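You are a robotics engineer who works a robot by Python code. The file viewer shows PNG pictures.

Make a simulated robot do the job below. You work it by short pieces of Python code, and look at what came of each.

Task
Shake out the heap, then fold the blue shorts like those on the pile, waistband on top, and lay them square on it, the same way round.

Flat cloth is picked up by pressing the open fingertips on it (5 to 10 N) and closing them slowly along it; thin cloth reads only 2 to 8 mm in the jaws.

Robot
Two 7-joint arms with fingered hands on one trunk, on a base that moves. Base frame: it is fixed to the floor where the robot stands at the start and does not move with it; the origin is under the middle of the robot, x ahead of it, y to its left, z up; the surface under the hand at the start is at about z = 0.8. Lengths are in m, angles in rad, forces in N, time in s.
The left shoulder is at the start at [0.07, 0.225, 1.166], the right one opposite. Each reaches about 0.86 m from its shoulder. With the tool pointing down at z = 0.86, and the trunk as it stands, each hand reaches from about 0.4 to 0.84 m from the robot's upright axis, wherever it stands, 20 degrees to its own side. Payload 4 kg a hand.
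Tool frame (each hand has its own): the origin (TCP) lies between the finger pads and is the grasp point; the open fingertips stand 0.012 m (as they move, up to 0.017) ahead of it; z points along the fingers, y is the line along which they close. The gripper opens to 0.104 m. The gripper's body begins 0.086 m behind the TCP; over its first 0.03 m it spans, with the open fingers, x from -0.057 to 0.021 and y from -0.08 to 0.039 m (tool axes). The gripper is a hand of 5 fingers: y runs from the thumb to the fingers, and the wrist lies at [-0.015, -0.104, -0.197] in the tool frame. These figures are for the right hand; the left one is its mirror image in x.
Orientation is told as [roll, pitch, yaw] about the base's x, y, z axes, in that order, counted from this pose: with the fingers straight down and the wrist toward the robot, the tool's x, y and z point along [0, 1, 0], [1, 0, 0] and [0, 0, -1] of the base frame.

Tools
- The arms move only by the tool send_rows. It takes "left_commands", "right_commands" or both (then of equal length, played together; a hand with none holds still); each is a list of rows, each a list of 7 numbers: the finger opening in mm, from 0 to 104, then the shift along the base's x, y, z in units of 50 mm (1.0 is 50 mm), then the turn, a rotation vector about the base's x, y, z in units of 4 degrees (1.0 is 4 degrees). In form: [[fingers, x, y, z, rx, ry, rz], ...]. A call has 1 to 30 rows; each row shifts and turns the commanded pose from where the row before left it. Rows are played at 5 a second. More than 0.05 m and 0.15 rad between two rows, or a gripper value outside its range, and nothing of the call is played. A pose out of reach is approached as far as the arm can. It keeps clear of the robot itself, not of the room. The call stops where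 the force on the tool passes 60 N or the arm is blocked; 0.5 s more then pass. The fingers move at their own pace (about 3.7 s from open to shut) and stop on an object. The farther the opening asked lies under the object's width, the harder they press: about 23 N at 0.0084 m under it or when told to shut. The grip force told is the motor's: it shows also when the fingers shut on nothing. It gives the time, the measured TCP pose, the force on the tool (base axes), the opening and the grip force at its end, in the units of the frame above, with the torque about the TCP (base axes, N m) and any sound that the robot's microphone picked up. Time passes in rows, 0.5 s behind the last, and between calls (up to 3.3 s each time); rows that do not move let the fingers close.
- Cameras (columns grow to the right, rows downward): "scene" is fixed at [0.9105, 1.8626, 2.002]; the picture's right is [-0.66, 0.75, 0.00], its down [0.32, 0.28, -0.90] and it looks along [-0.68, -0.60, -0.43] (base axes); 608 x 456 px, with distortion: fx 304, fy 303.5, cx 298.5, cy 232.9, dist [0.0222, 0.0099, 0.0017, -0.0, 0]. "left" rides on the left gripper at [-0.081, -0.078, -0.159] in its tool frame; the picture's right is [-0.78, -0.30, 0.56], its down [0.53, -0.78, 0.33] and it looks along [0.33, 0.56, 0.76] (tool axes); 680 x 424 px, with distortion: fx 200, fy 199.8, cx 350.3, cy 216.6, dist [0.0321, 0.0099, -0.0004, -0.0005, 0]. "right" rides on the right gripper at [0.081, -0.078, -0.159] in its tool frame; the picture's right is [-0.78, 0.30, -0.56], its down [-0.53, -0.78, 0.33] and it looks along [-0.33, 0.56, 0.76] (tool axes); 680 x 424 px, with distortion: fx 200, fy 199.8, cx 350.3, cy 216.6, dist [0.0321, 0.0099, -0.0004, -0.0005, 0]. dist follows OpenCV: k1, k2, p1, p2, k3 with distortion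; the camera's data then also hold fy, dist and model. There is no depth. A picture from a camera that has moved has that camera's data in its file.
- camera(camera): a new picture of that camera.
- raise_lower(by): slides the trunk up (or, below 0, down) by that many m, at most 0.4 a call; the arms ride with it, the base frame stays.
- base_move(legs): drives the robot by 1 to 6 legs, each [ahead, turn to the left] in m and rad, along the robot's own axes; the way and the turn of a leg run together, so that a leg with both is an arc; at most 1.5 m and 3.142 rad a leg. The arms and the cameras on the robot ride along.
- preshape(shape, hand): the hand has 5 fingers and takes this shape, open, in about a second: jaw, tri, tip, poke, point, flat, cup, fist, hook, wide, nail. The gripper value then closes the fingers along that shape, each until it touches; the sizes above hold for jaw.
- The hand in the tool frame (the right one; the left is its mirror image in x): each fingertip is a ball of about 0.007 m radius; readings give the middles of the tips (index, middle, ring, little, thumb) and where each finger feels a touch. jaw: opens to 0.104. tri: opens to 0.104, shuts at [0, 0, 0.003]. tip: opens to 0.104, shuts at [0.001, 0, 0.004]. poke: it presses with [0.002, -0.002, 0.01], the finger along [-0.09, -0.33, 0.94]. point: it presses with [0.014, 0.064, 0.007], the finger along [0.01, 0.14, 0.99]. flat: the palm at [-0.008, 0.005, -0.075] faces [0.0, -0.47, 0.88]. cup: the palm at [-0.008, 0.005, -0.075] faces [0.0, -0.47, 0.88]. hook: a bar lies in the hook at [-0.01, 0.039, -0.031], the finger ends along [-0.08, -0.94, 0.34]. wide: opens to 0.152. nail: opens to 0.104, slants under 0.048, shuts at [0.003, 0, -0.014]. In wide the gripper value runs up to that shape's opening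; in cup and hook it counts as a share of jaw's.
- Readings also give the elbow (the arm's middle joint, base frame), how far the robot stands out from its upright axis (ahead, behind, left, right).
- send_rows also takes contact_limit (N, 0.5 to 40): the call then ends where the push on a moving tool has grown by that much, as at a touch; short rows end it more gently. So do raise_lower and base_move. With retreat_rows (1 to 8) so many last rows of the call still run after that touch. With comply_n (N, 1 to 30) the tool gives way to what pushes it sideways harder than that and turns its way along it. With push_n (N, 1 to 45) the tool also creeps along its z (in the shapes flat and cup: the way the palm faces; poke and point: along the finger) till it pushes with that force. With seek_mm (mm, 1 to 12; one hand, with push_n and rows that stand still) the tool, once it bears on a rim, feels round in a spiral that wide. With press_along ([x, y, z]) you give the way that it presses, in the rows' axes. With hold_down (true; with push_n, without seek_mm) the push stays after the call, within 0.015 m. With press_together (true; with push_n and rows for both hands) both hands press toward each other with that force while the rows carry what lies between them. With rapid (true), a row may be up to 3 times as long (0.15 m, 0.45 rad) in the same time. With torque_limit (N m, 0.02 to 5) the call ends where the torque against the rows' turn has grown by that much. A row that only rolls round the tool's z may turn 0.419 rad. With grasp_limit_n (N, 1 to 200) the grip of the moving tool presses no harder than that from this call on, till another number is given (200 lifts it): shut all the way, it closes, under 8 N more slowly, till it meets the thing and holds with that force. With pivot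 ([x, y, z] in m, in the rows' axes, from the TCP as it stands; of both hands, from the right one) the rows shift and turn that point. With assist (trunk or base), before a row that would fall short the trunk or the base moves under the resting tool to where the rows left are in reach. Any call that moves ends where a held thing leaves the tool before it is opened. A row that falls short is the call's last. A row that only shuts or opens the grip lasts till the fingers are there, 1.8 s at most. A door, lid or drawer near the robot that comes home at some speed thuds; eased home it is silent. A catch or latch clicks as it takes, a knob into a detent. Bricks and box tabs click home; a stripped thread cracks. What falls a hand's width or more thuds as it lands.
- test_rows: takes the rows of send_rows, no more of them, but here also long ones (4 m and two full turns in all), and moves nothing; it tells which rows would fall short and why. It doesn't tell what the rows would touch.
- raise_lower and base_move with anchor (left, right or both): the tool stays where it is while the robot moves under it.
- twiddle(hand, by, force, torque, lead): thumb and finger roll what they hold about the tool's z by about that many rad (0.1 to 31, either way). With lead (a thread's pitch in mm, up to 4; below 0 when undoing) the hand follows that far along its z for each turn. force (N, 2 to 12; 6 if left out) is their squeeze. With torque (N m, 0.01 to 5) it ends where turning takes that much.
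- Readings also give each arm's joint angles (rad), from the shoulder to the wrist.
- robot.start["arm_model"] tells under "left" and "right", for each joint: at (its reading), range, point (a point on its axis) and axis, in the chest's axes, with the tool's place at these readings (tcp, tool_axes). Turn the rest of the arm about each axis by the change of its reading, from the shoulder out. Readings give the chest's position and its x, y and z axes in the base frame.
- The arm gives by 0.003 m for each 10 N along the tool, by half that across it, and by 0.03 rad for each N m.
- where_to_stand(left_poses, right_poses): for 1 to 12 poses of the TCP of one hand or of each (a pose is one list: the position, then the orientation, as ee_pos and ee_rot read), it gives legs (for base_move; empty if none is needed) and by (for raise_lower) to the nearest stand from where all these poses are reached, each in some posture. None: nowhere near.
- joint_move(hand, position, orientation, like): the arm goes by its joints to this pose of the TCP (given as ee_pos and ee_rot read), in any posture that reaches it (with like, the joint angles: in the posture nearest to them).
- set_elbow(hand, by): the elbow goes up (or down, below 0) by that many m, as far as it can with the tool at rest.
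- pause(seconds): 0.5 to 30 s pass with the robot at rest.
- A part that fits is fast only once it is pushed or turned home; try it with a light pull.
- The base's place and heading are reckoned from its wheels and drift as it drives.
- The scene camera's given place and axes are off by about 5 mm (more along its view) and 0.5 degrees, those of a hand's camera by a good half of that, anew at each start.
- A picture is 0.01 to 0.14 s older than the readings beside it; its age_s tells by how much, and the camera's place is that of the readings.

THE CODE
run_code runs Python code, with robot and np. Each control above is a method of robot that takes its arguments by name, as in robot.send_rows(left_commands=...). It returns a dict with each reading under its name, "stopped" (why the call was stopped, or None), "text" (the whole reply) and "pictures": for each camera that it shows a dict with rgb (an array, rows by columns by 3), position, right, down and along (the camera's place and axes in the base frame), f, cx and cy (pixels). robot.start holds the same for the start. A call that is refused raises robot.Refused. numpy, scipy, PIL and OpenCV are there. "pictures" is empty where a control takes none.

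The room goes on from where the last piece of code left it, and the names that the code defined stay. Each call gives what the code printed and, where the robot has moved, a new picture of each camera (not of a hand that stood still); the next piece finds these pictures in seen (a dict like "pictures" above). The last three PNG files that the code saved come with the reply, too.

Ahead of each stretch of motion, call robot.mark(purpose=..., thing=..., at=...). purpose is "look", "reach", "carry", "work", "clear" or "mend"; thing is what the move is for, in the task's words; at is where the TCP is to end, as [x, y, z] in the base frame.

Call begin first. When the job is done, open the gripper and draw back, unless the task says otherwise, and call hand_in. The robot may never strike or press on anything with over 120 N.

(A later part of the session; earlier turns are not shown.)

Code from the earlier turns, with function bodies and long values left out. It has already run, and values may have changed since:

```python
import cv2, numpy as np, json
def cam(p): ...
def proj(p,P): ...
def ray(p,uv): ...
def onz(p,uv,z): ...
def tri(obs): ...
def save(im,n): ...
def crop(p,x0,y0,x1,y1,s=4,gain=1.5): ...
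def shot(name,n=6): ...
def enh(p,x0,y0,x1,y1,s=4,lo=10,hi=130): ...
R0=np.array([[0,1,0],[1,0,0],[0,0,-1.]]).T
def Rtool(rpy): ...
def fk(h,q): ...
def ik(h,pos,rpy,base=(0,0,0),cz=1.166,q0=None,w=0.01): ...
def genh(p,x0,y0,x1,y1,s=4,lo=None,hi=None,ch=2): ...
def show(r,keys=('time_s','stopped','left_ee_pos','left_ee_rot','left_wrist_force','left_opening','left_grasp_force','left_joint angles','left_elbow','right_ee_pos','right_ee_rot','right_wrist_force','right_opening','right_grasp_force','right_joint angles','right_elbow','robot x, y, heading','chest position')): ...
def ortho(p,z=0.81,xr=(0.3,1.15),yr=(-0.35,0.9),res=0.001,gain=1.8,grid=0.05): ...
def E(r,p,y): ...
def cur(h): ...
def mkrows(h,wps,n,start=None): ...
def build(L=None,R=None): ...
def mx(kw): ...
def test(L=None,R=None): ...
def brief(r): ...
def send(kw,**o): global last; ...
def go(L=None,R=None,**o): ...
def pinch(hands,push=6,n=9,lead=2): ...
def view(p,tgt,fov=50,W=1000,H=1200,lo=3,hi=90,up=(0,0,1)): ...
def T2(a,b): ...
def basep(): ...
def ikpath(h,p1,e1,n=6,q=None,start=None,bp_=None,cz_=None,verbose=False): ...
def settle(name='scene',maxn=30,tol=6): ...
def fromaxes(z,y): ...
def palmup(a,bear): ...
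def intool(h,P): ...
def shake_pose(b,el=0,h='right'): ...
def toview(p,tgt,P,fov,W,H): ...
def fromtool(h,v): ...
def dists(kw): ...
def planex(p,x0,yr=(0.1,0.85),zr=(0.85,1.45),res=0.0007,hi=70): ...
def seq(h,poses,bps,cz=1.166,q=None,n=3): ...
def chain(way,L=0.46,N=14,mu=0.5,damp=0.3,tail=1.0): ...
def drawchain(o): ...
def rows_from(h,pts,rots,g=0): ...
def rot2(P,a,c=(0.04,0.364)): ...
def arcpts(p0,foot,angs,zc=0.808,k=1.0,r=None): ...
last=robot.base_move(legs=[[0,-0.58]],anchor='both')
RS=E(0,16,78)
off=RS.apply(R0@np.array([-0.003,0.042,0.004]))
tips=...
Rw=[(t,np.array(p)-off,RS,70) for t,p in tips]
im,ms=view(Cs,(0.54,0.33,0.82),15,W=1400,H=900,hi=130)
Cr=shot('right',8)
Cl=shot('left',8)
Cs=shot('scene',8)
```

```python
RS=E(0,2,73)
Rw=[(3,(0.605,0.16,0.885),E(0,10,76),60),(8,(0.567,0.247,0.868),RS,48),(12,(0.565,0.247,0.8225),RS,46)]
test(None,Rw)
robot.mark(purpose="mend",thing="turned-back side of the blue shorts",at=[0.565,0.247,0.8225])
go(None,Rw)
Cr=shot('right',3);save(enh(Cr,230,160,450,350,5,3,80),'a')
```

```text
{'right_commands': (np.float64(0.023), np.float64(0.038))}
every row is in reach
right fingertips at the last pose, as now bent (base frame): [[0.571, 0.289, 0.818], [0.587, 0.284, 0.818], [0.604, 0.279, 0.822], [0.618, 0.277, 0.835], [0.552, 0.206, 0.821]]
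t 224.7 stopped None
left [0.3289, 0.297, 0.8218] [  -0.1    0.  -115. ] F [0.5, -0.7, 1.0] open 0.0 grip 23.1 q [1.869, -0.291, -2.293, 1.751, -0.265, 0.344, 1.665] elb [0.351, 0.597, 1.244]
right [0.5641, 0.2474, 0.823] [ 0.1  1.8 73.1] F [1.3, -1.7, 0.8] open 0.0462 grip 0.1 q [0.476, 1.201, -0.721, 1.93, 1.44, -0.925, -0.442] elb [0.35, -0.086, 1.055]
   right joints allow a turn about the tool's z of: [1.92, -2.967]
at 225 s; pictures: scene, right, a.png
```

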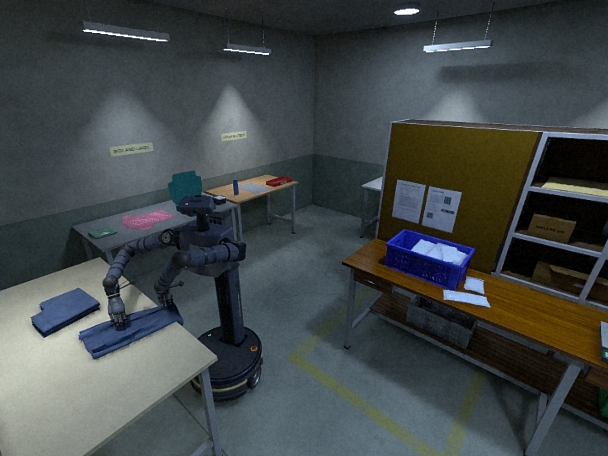

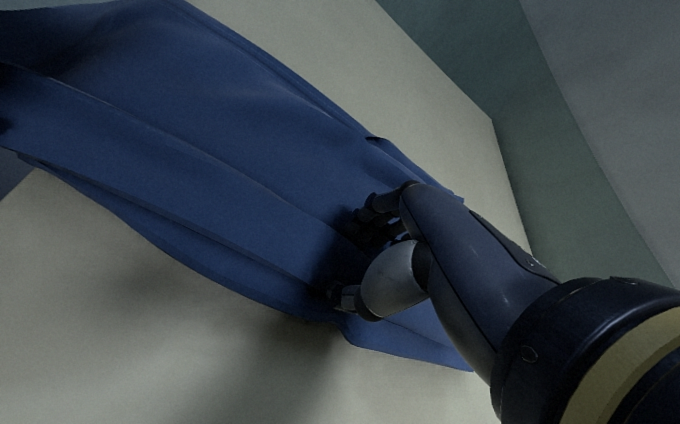

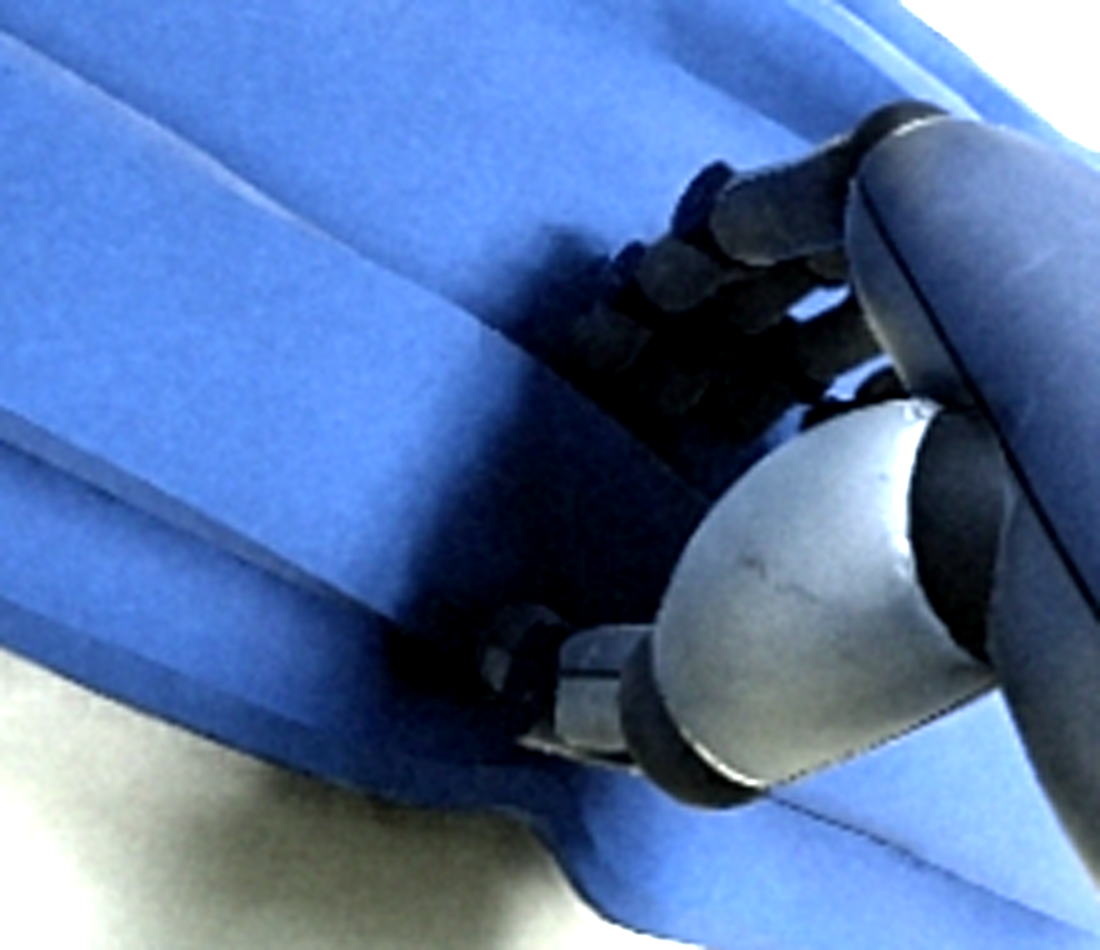

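```python
go(None,[(2,(0.564,0.2474,0.8205),None,44),(10,(0.563,0.243,0.8205),None,0),(12,None,None,0)])
print(last['right_fingertips'])
Cr=shot('right',5);save(enh(Cr,230,160,450,350,5,0,55),'a')
```

```text
t 228.0 stopped None
left [0.3287, 0.297, 0.8218] [  -0.1    0.  -115. ] F [0.5, -0.6, 0.9] open 0.0 grip 22.9 q [1.869, -0.291, -2.293, 1.751, -0.265, 0.344, 1.665] elb [0.351, 0.597, 1.244]
right [0.5635, 0.2438, 0.8207] [ 0.   1.8 73.1] F [0.4, 0.2, 1.2] open 0.0063 grip 23.3 q [0.466, 1.21, -0.721, 1.929, 1.447, -0.913, -0.454] elb [0.348, -0.088, 1.057]
   right joints allow a turn about the tool's z of: [1.92, -2.967]
[[0.0054, 0.0114, 0.0043], [-0.0108, 0.008, 0.0023], [-0.0279, 0.0056, 0.0001], [-0.0423, 0.0075, -0.0132], [0.0013, -0.003, 0.0002]]
at 228 s; pictures: scene, right, a.png
```

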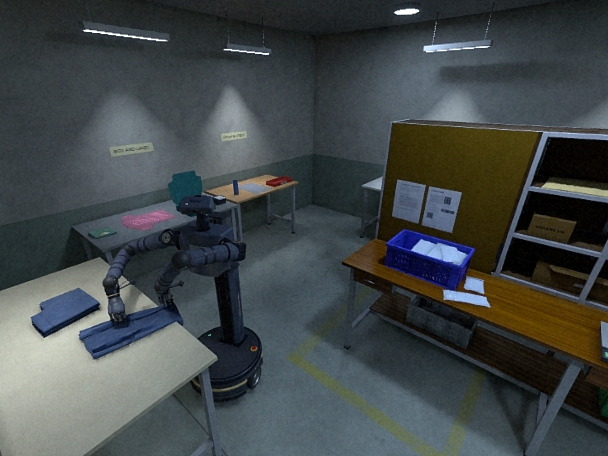

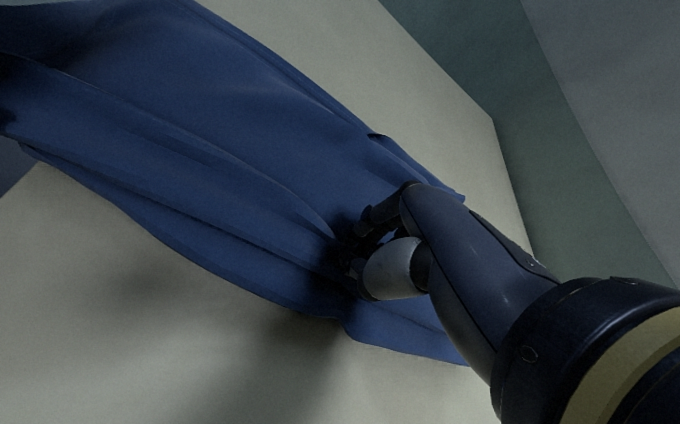

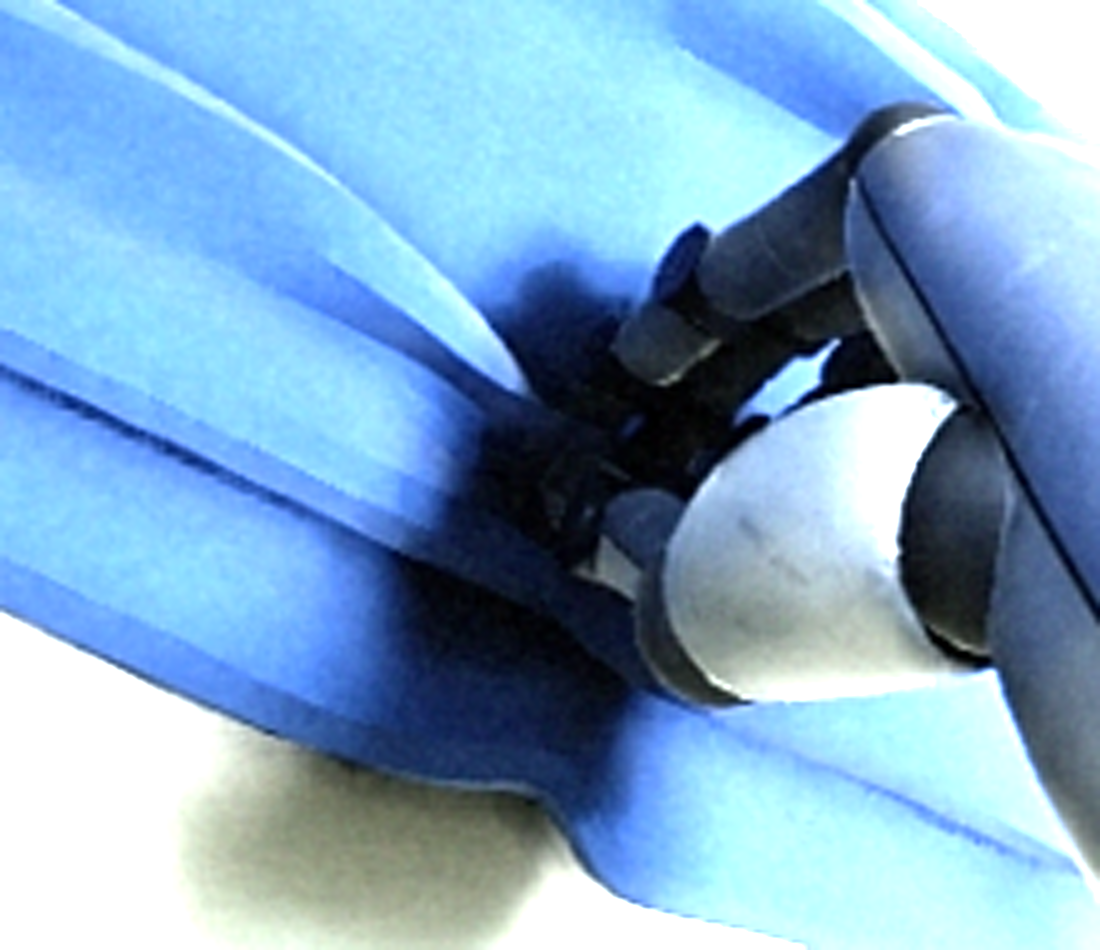

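```python
robot.mark(purpose="mend",thing="turned-back side of the blue shorts",at=[0.553,0.178,0.85])
go(None,[(4,(0.562,0.238,0.865),None,0),(8,(0.557,0.205,0.885),None,0),(13,(0.553,0.178,0.852),E(0,-8,73),0)])
Cs=shot('scene',3);Cr=shot('right',3)
im,ms=view(Cs,(0.54,0.33,0.82),15,W=1400,H=900,hi=130);save(im,'a');save(enh(Cr,0,30,520,424,2.7,3,100),'b')
```

```text
t 231.2 stopped None
left [0.33, 0.2964, 0.8223] [   0.    0. -115.] F [3.1, -2.6, 1.5] open 0.0 grip 23.1 q [1.869, -0.291, -2.292, 1.749, -0.265, 0.344, 1.663] elb [0.351, 0.597, 1.244]
right [0.5514, 0.1784, 0.8517] [ 0.  -8.  73.2] F [-1.8, 3.4, -0.6] open 0.0007 grip 23.1 q [0.262, 1.571, -0.693, 1.948, 2.11, -0.578, -1.014] elb [0.306, -0.13, 1.156]
   right joints allow a turn about the tool's z of: [0.175, -2.793]
at 231 s; pictures: scene, right, a.png, b.png
```

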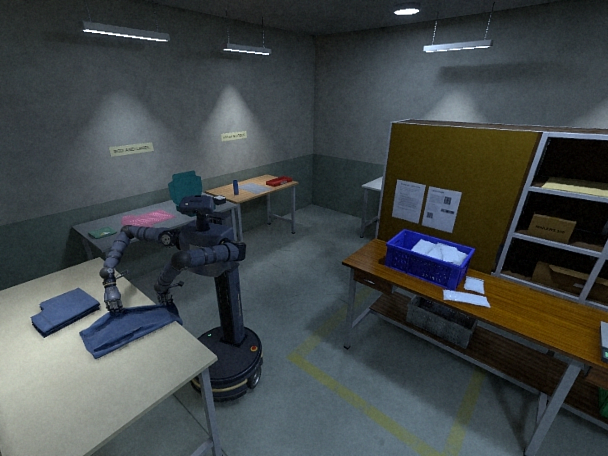

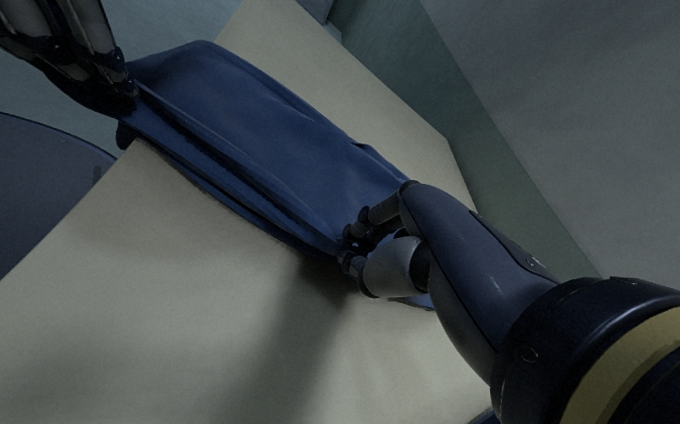

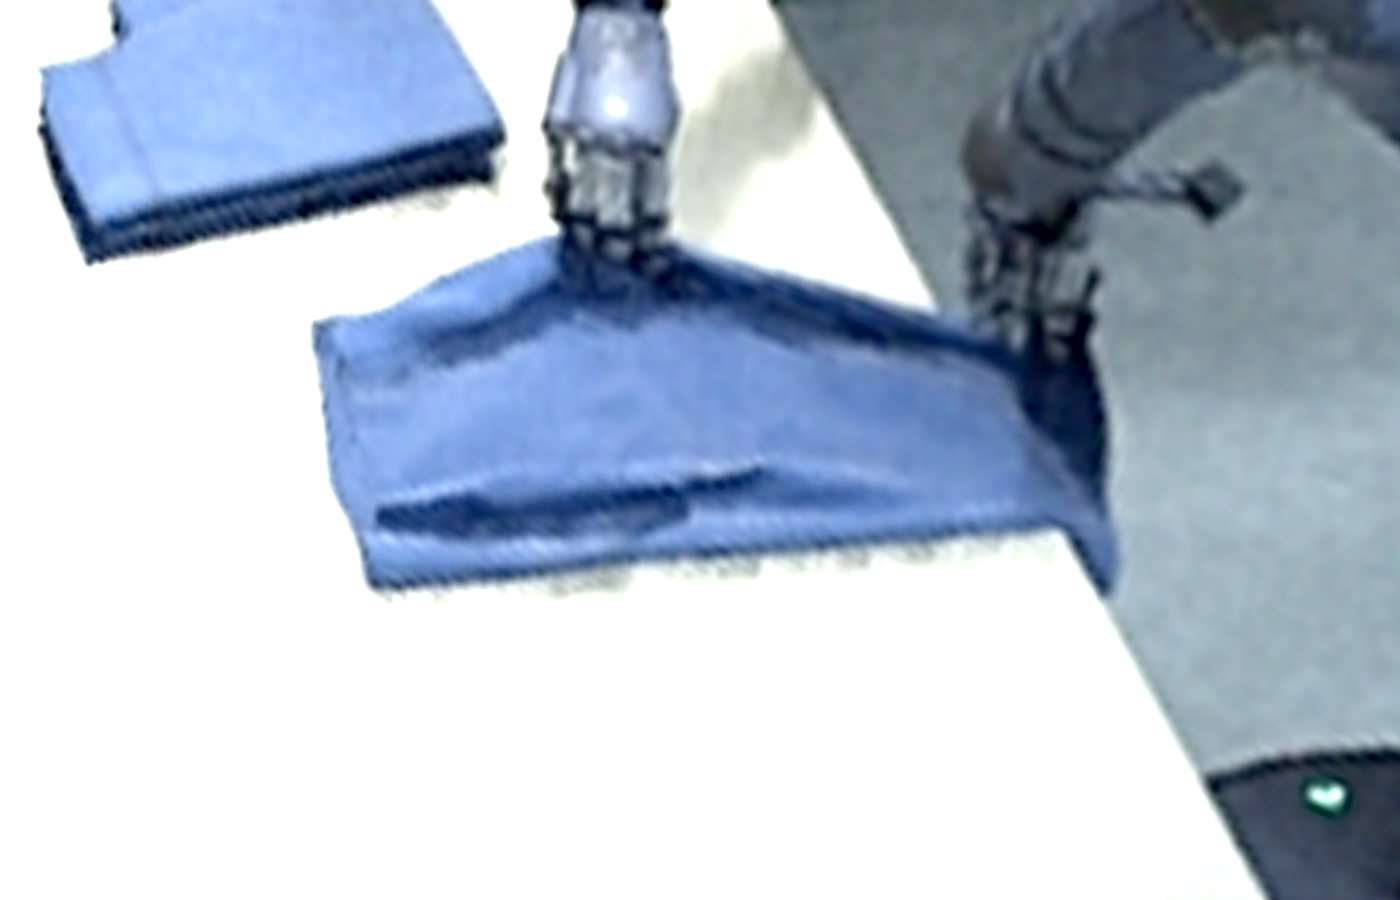

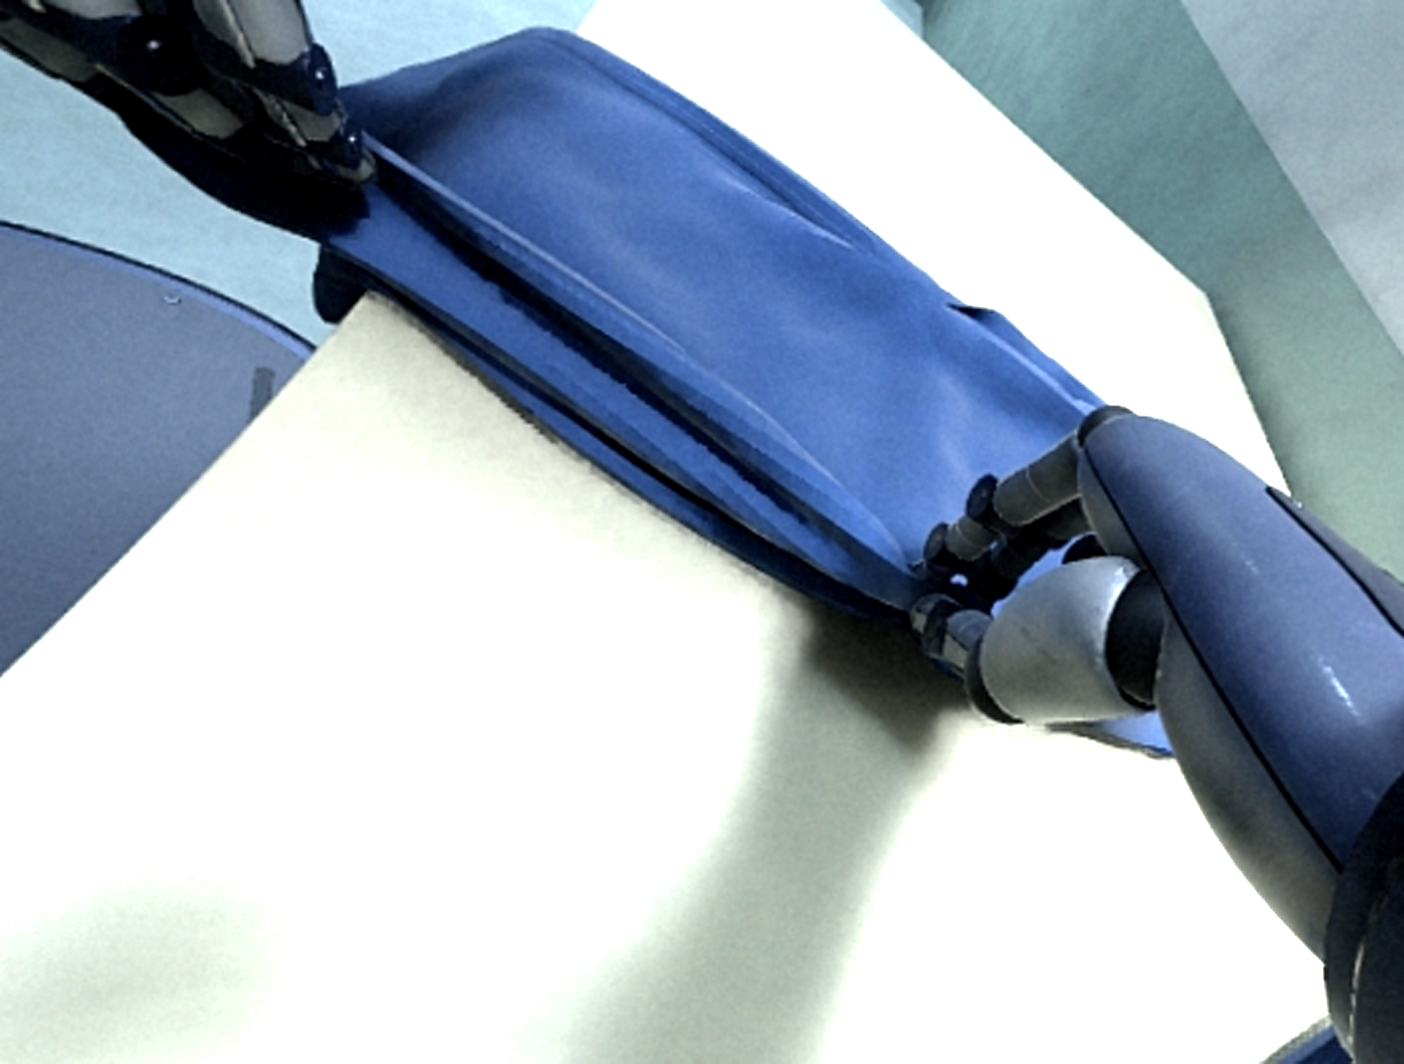

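```python
robot.mark(purpose="mend",thing="turned-back side of the blue shorts",at=[0.532,0.158,0.828])
go(None,[(3,(0.540,0.168,0.845),E(0,-14,72),0),(7,(0.532,0.158,0.828),E(0,-22,70),0)])
Cs=shot('scene',3);Cr=shot('right',3)
im,ms=view(Cs,(0.54,0.33,0.82),15,W=1400,H=900,hi=130);save(im,'a');save(enh(Cr,0,30,520,424,2.7,3,100),'b')
```

```text
t 234.4 stopped None
left [0.3289, 0.2968, 0.8218] [  -0.1    0.  -115. ] F [2.1, -2.0, 0.7] open 0.0 grip 23.1 q [1.866, -0.291, -2.293, 1.749, -0.265, 0.344, 1.663] elb [0.351, 0.597, 1.244]
right [0.5335, 0.1578, 0.828] [  0.  -22.   69.9] F [-1.3, -0.1, -0.1] open 0.0007 grip 22.9 q [1.578, 1.665, -2.225, 1.888, 2.885, -0.492, -1.871] elb [0.275, -0.141, 1.153]
   right joints allow a turn about the tool's z of: [0.524, -2.618]
at 234 s; pictures: scene, right, a.png, b.png
```

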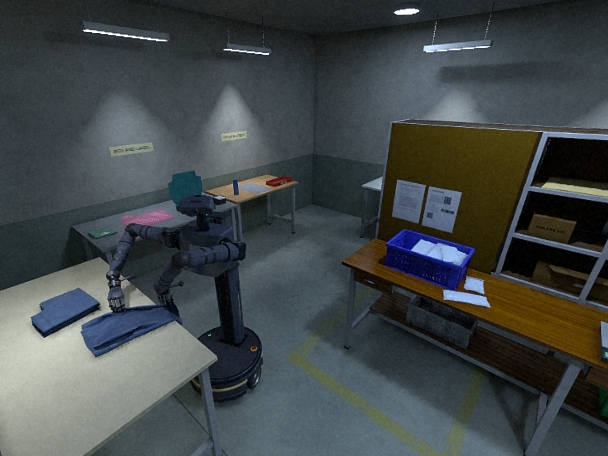

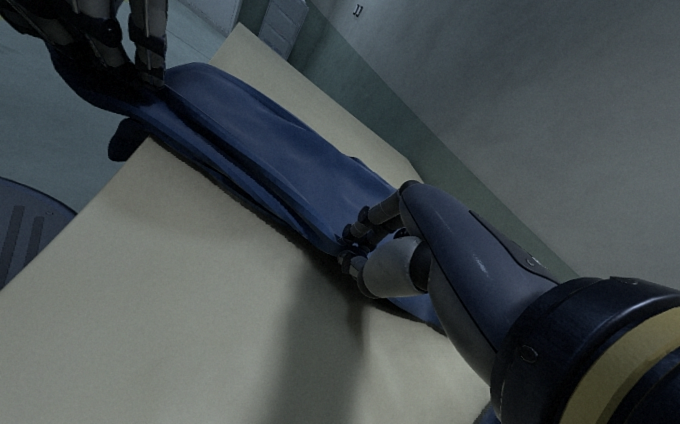

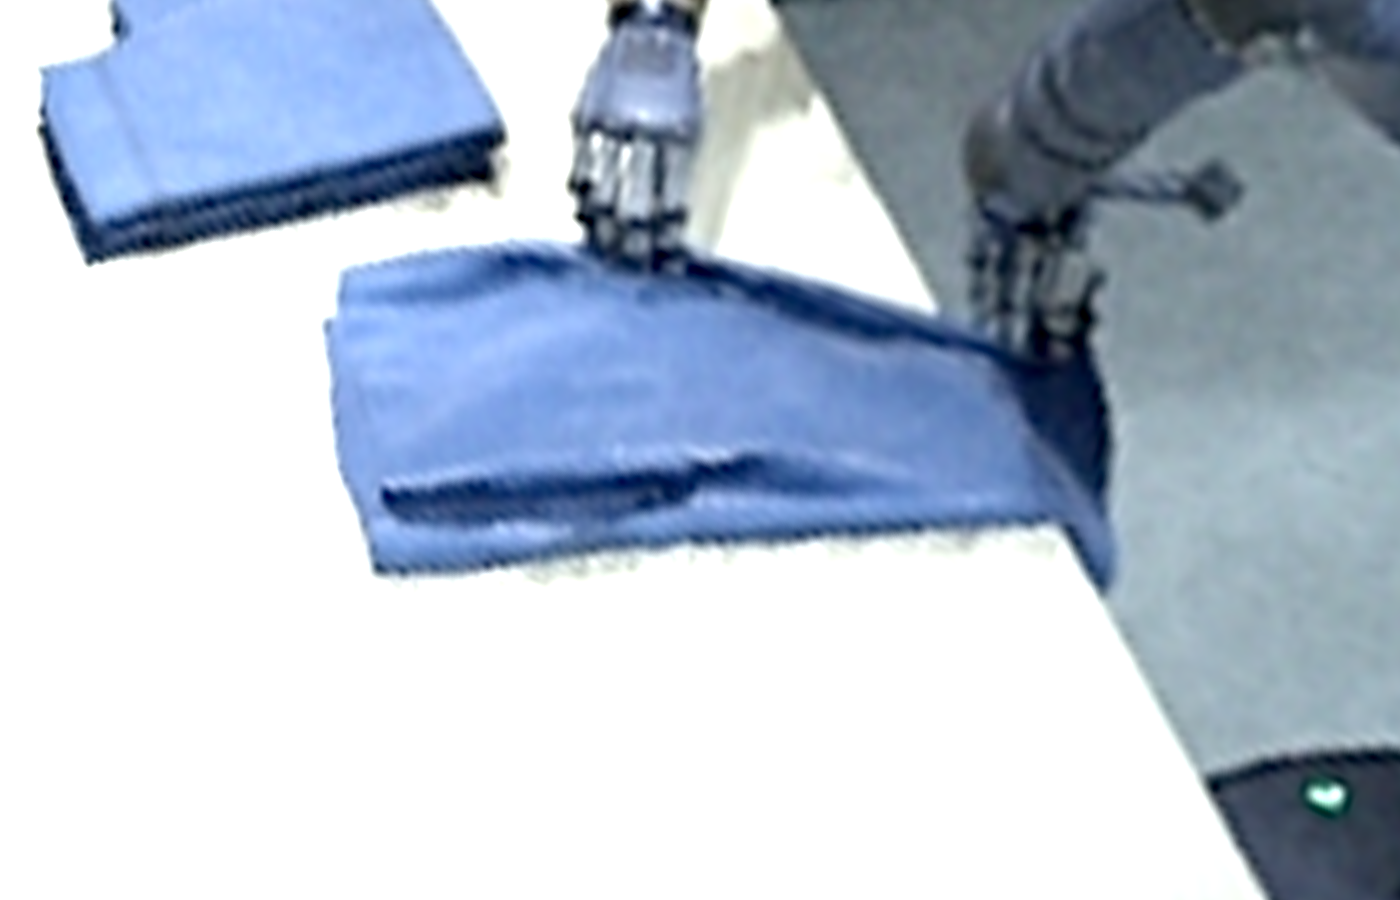

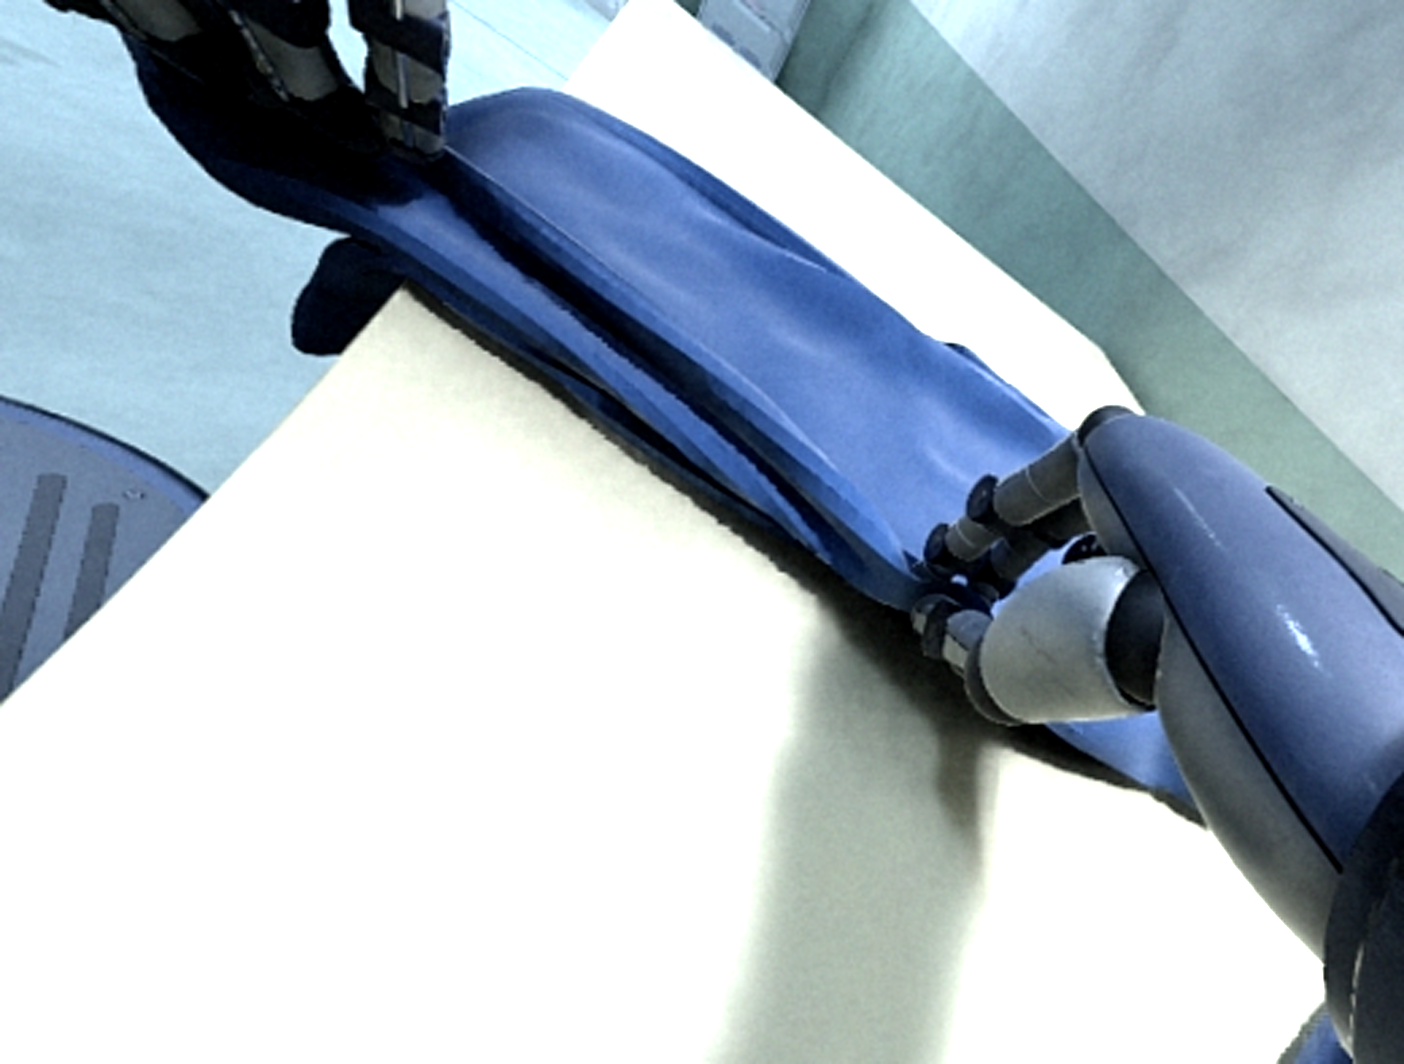

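```python
pl=shot('left',6);pr=shot('right',6);ps=shot('scene',6)
save(enh(pl,0,0,680,424,2,3,150),'a');save(enh(pr,0,0,680,424,2,3,150),'b')
save(view(ps,(0.6,0.2,0.82),28,1200,900,5,200)[0],'c')
brief(last)
```

```text
t 234.4 stopped None
left [0.3289, 0.2968, 0.8218] [  -0.1    0.  -115. ] F [2.1, -2.0, 0.7] open 0.0 grip 23.1 q [1.866, -0.291, -2.293, 1.749, -0.265, 0.344, 1.663] elb [0.351, 0.597, 1.244]
right [0.5335, 0.1578, 0.828] [  0.  -22.   69.9] F [-1.3, -0.1, -0.1] open 0.0007 grip 22.9 q [1.578, 1.665, -2.225, 1.888, 2.885, -0.492, -1.871] elb [0.275, -0.141, 1.153]
   right joints allow a turn about the tool's z of: [0.524, -2.618]
at 234 s; pictures: a.png, b.png, c.png
```

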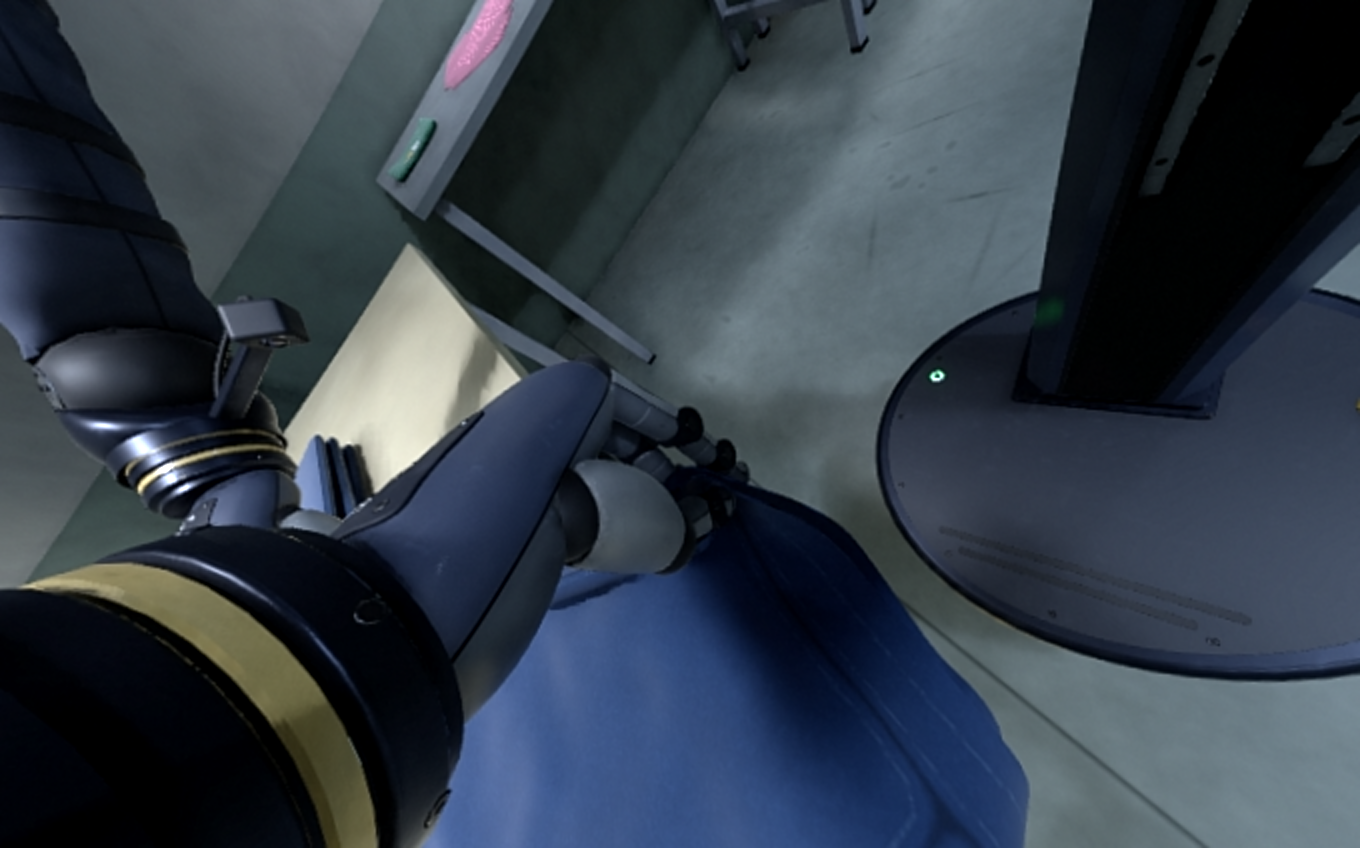

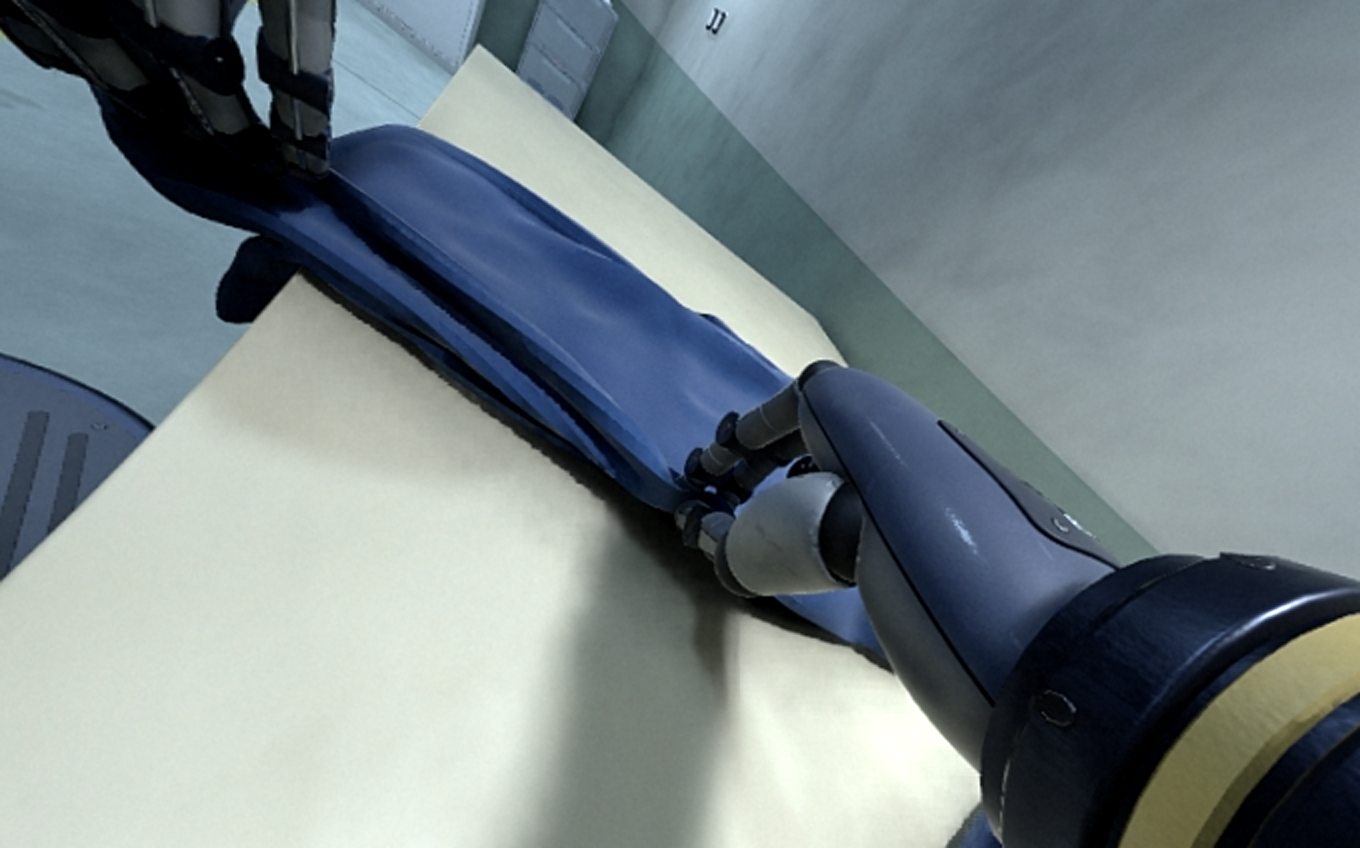

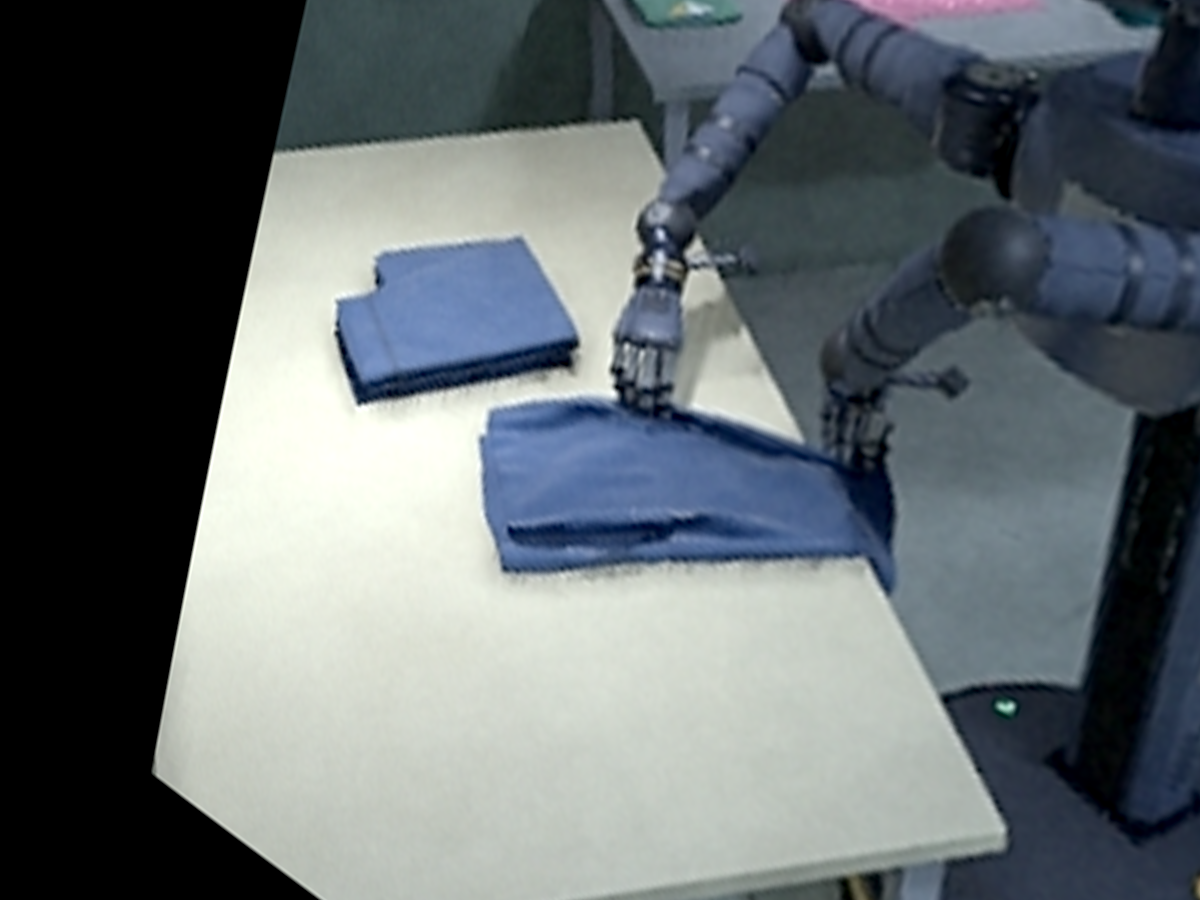

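```python
pr=shot('right',10);pl=shot('left',10)
save(view(pr,(0.45,0.23,0.815),60,1400,900,5,150)[0],'a')
save(enh(pl,240,190,540,424,4,3,120),'b')
save(ortho(shot('scene',10),0.81,(0.25,0.95),(-0.3,0.6),0.0008,1.3),'c')
```

```text
at 234 s; pictures: a.png, b.png, c.png
```

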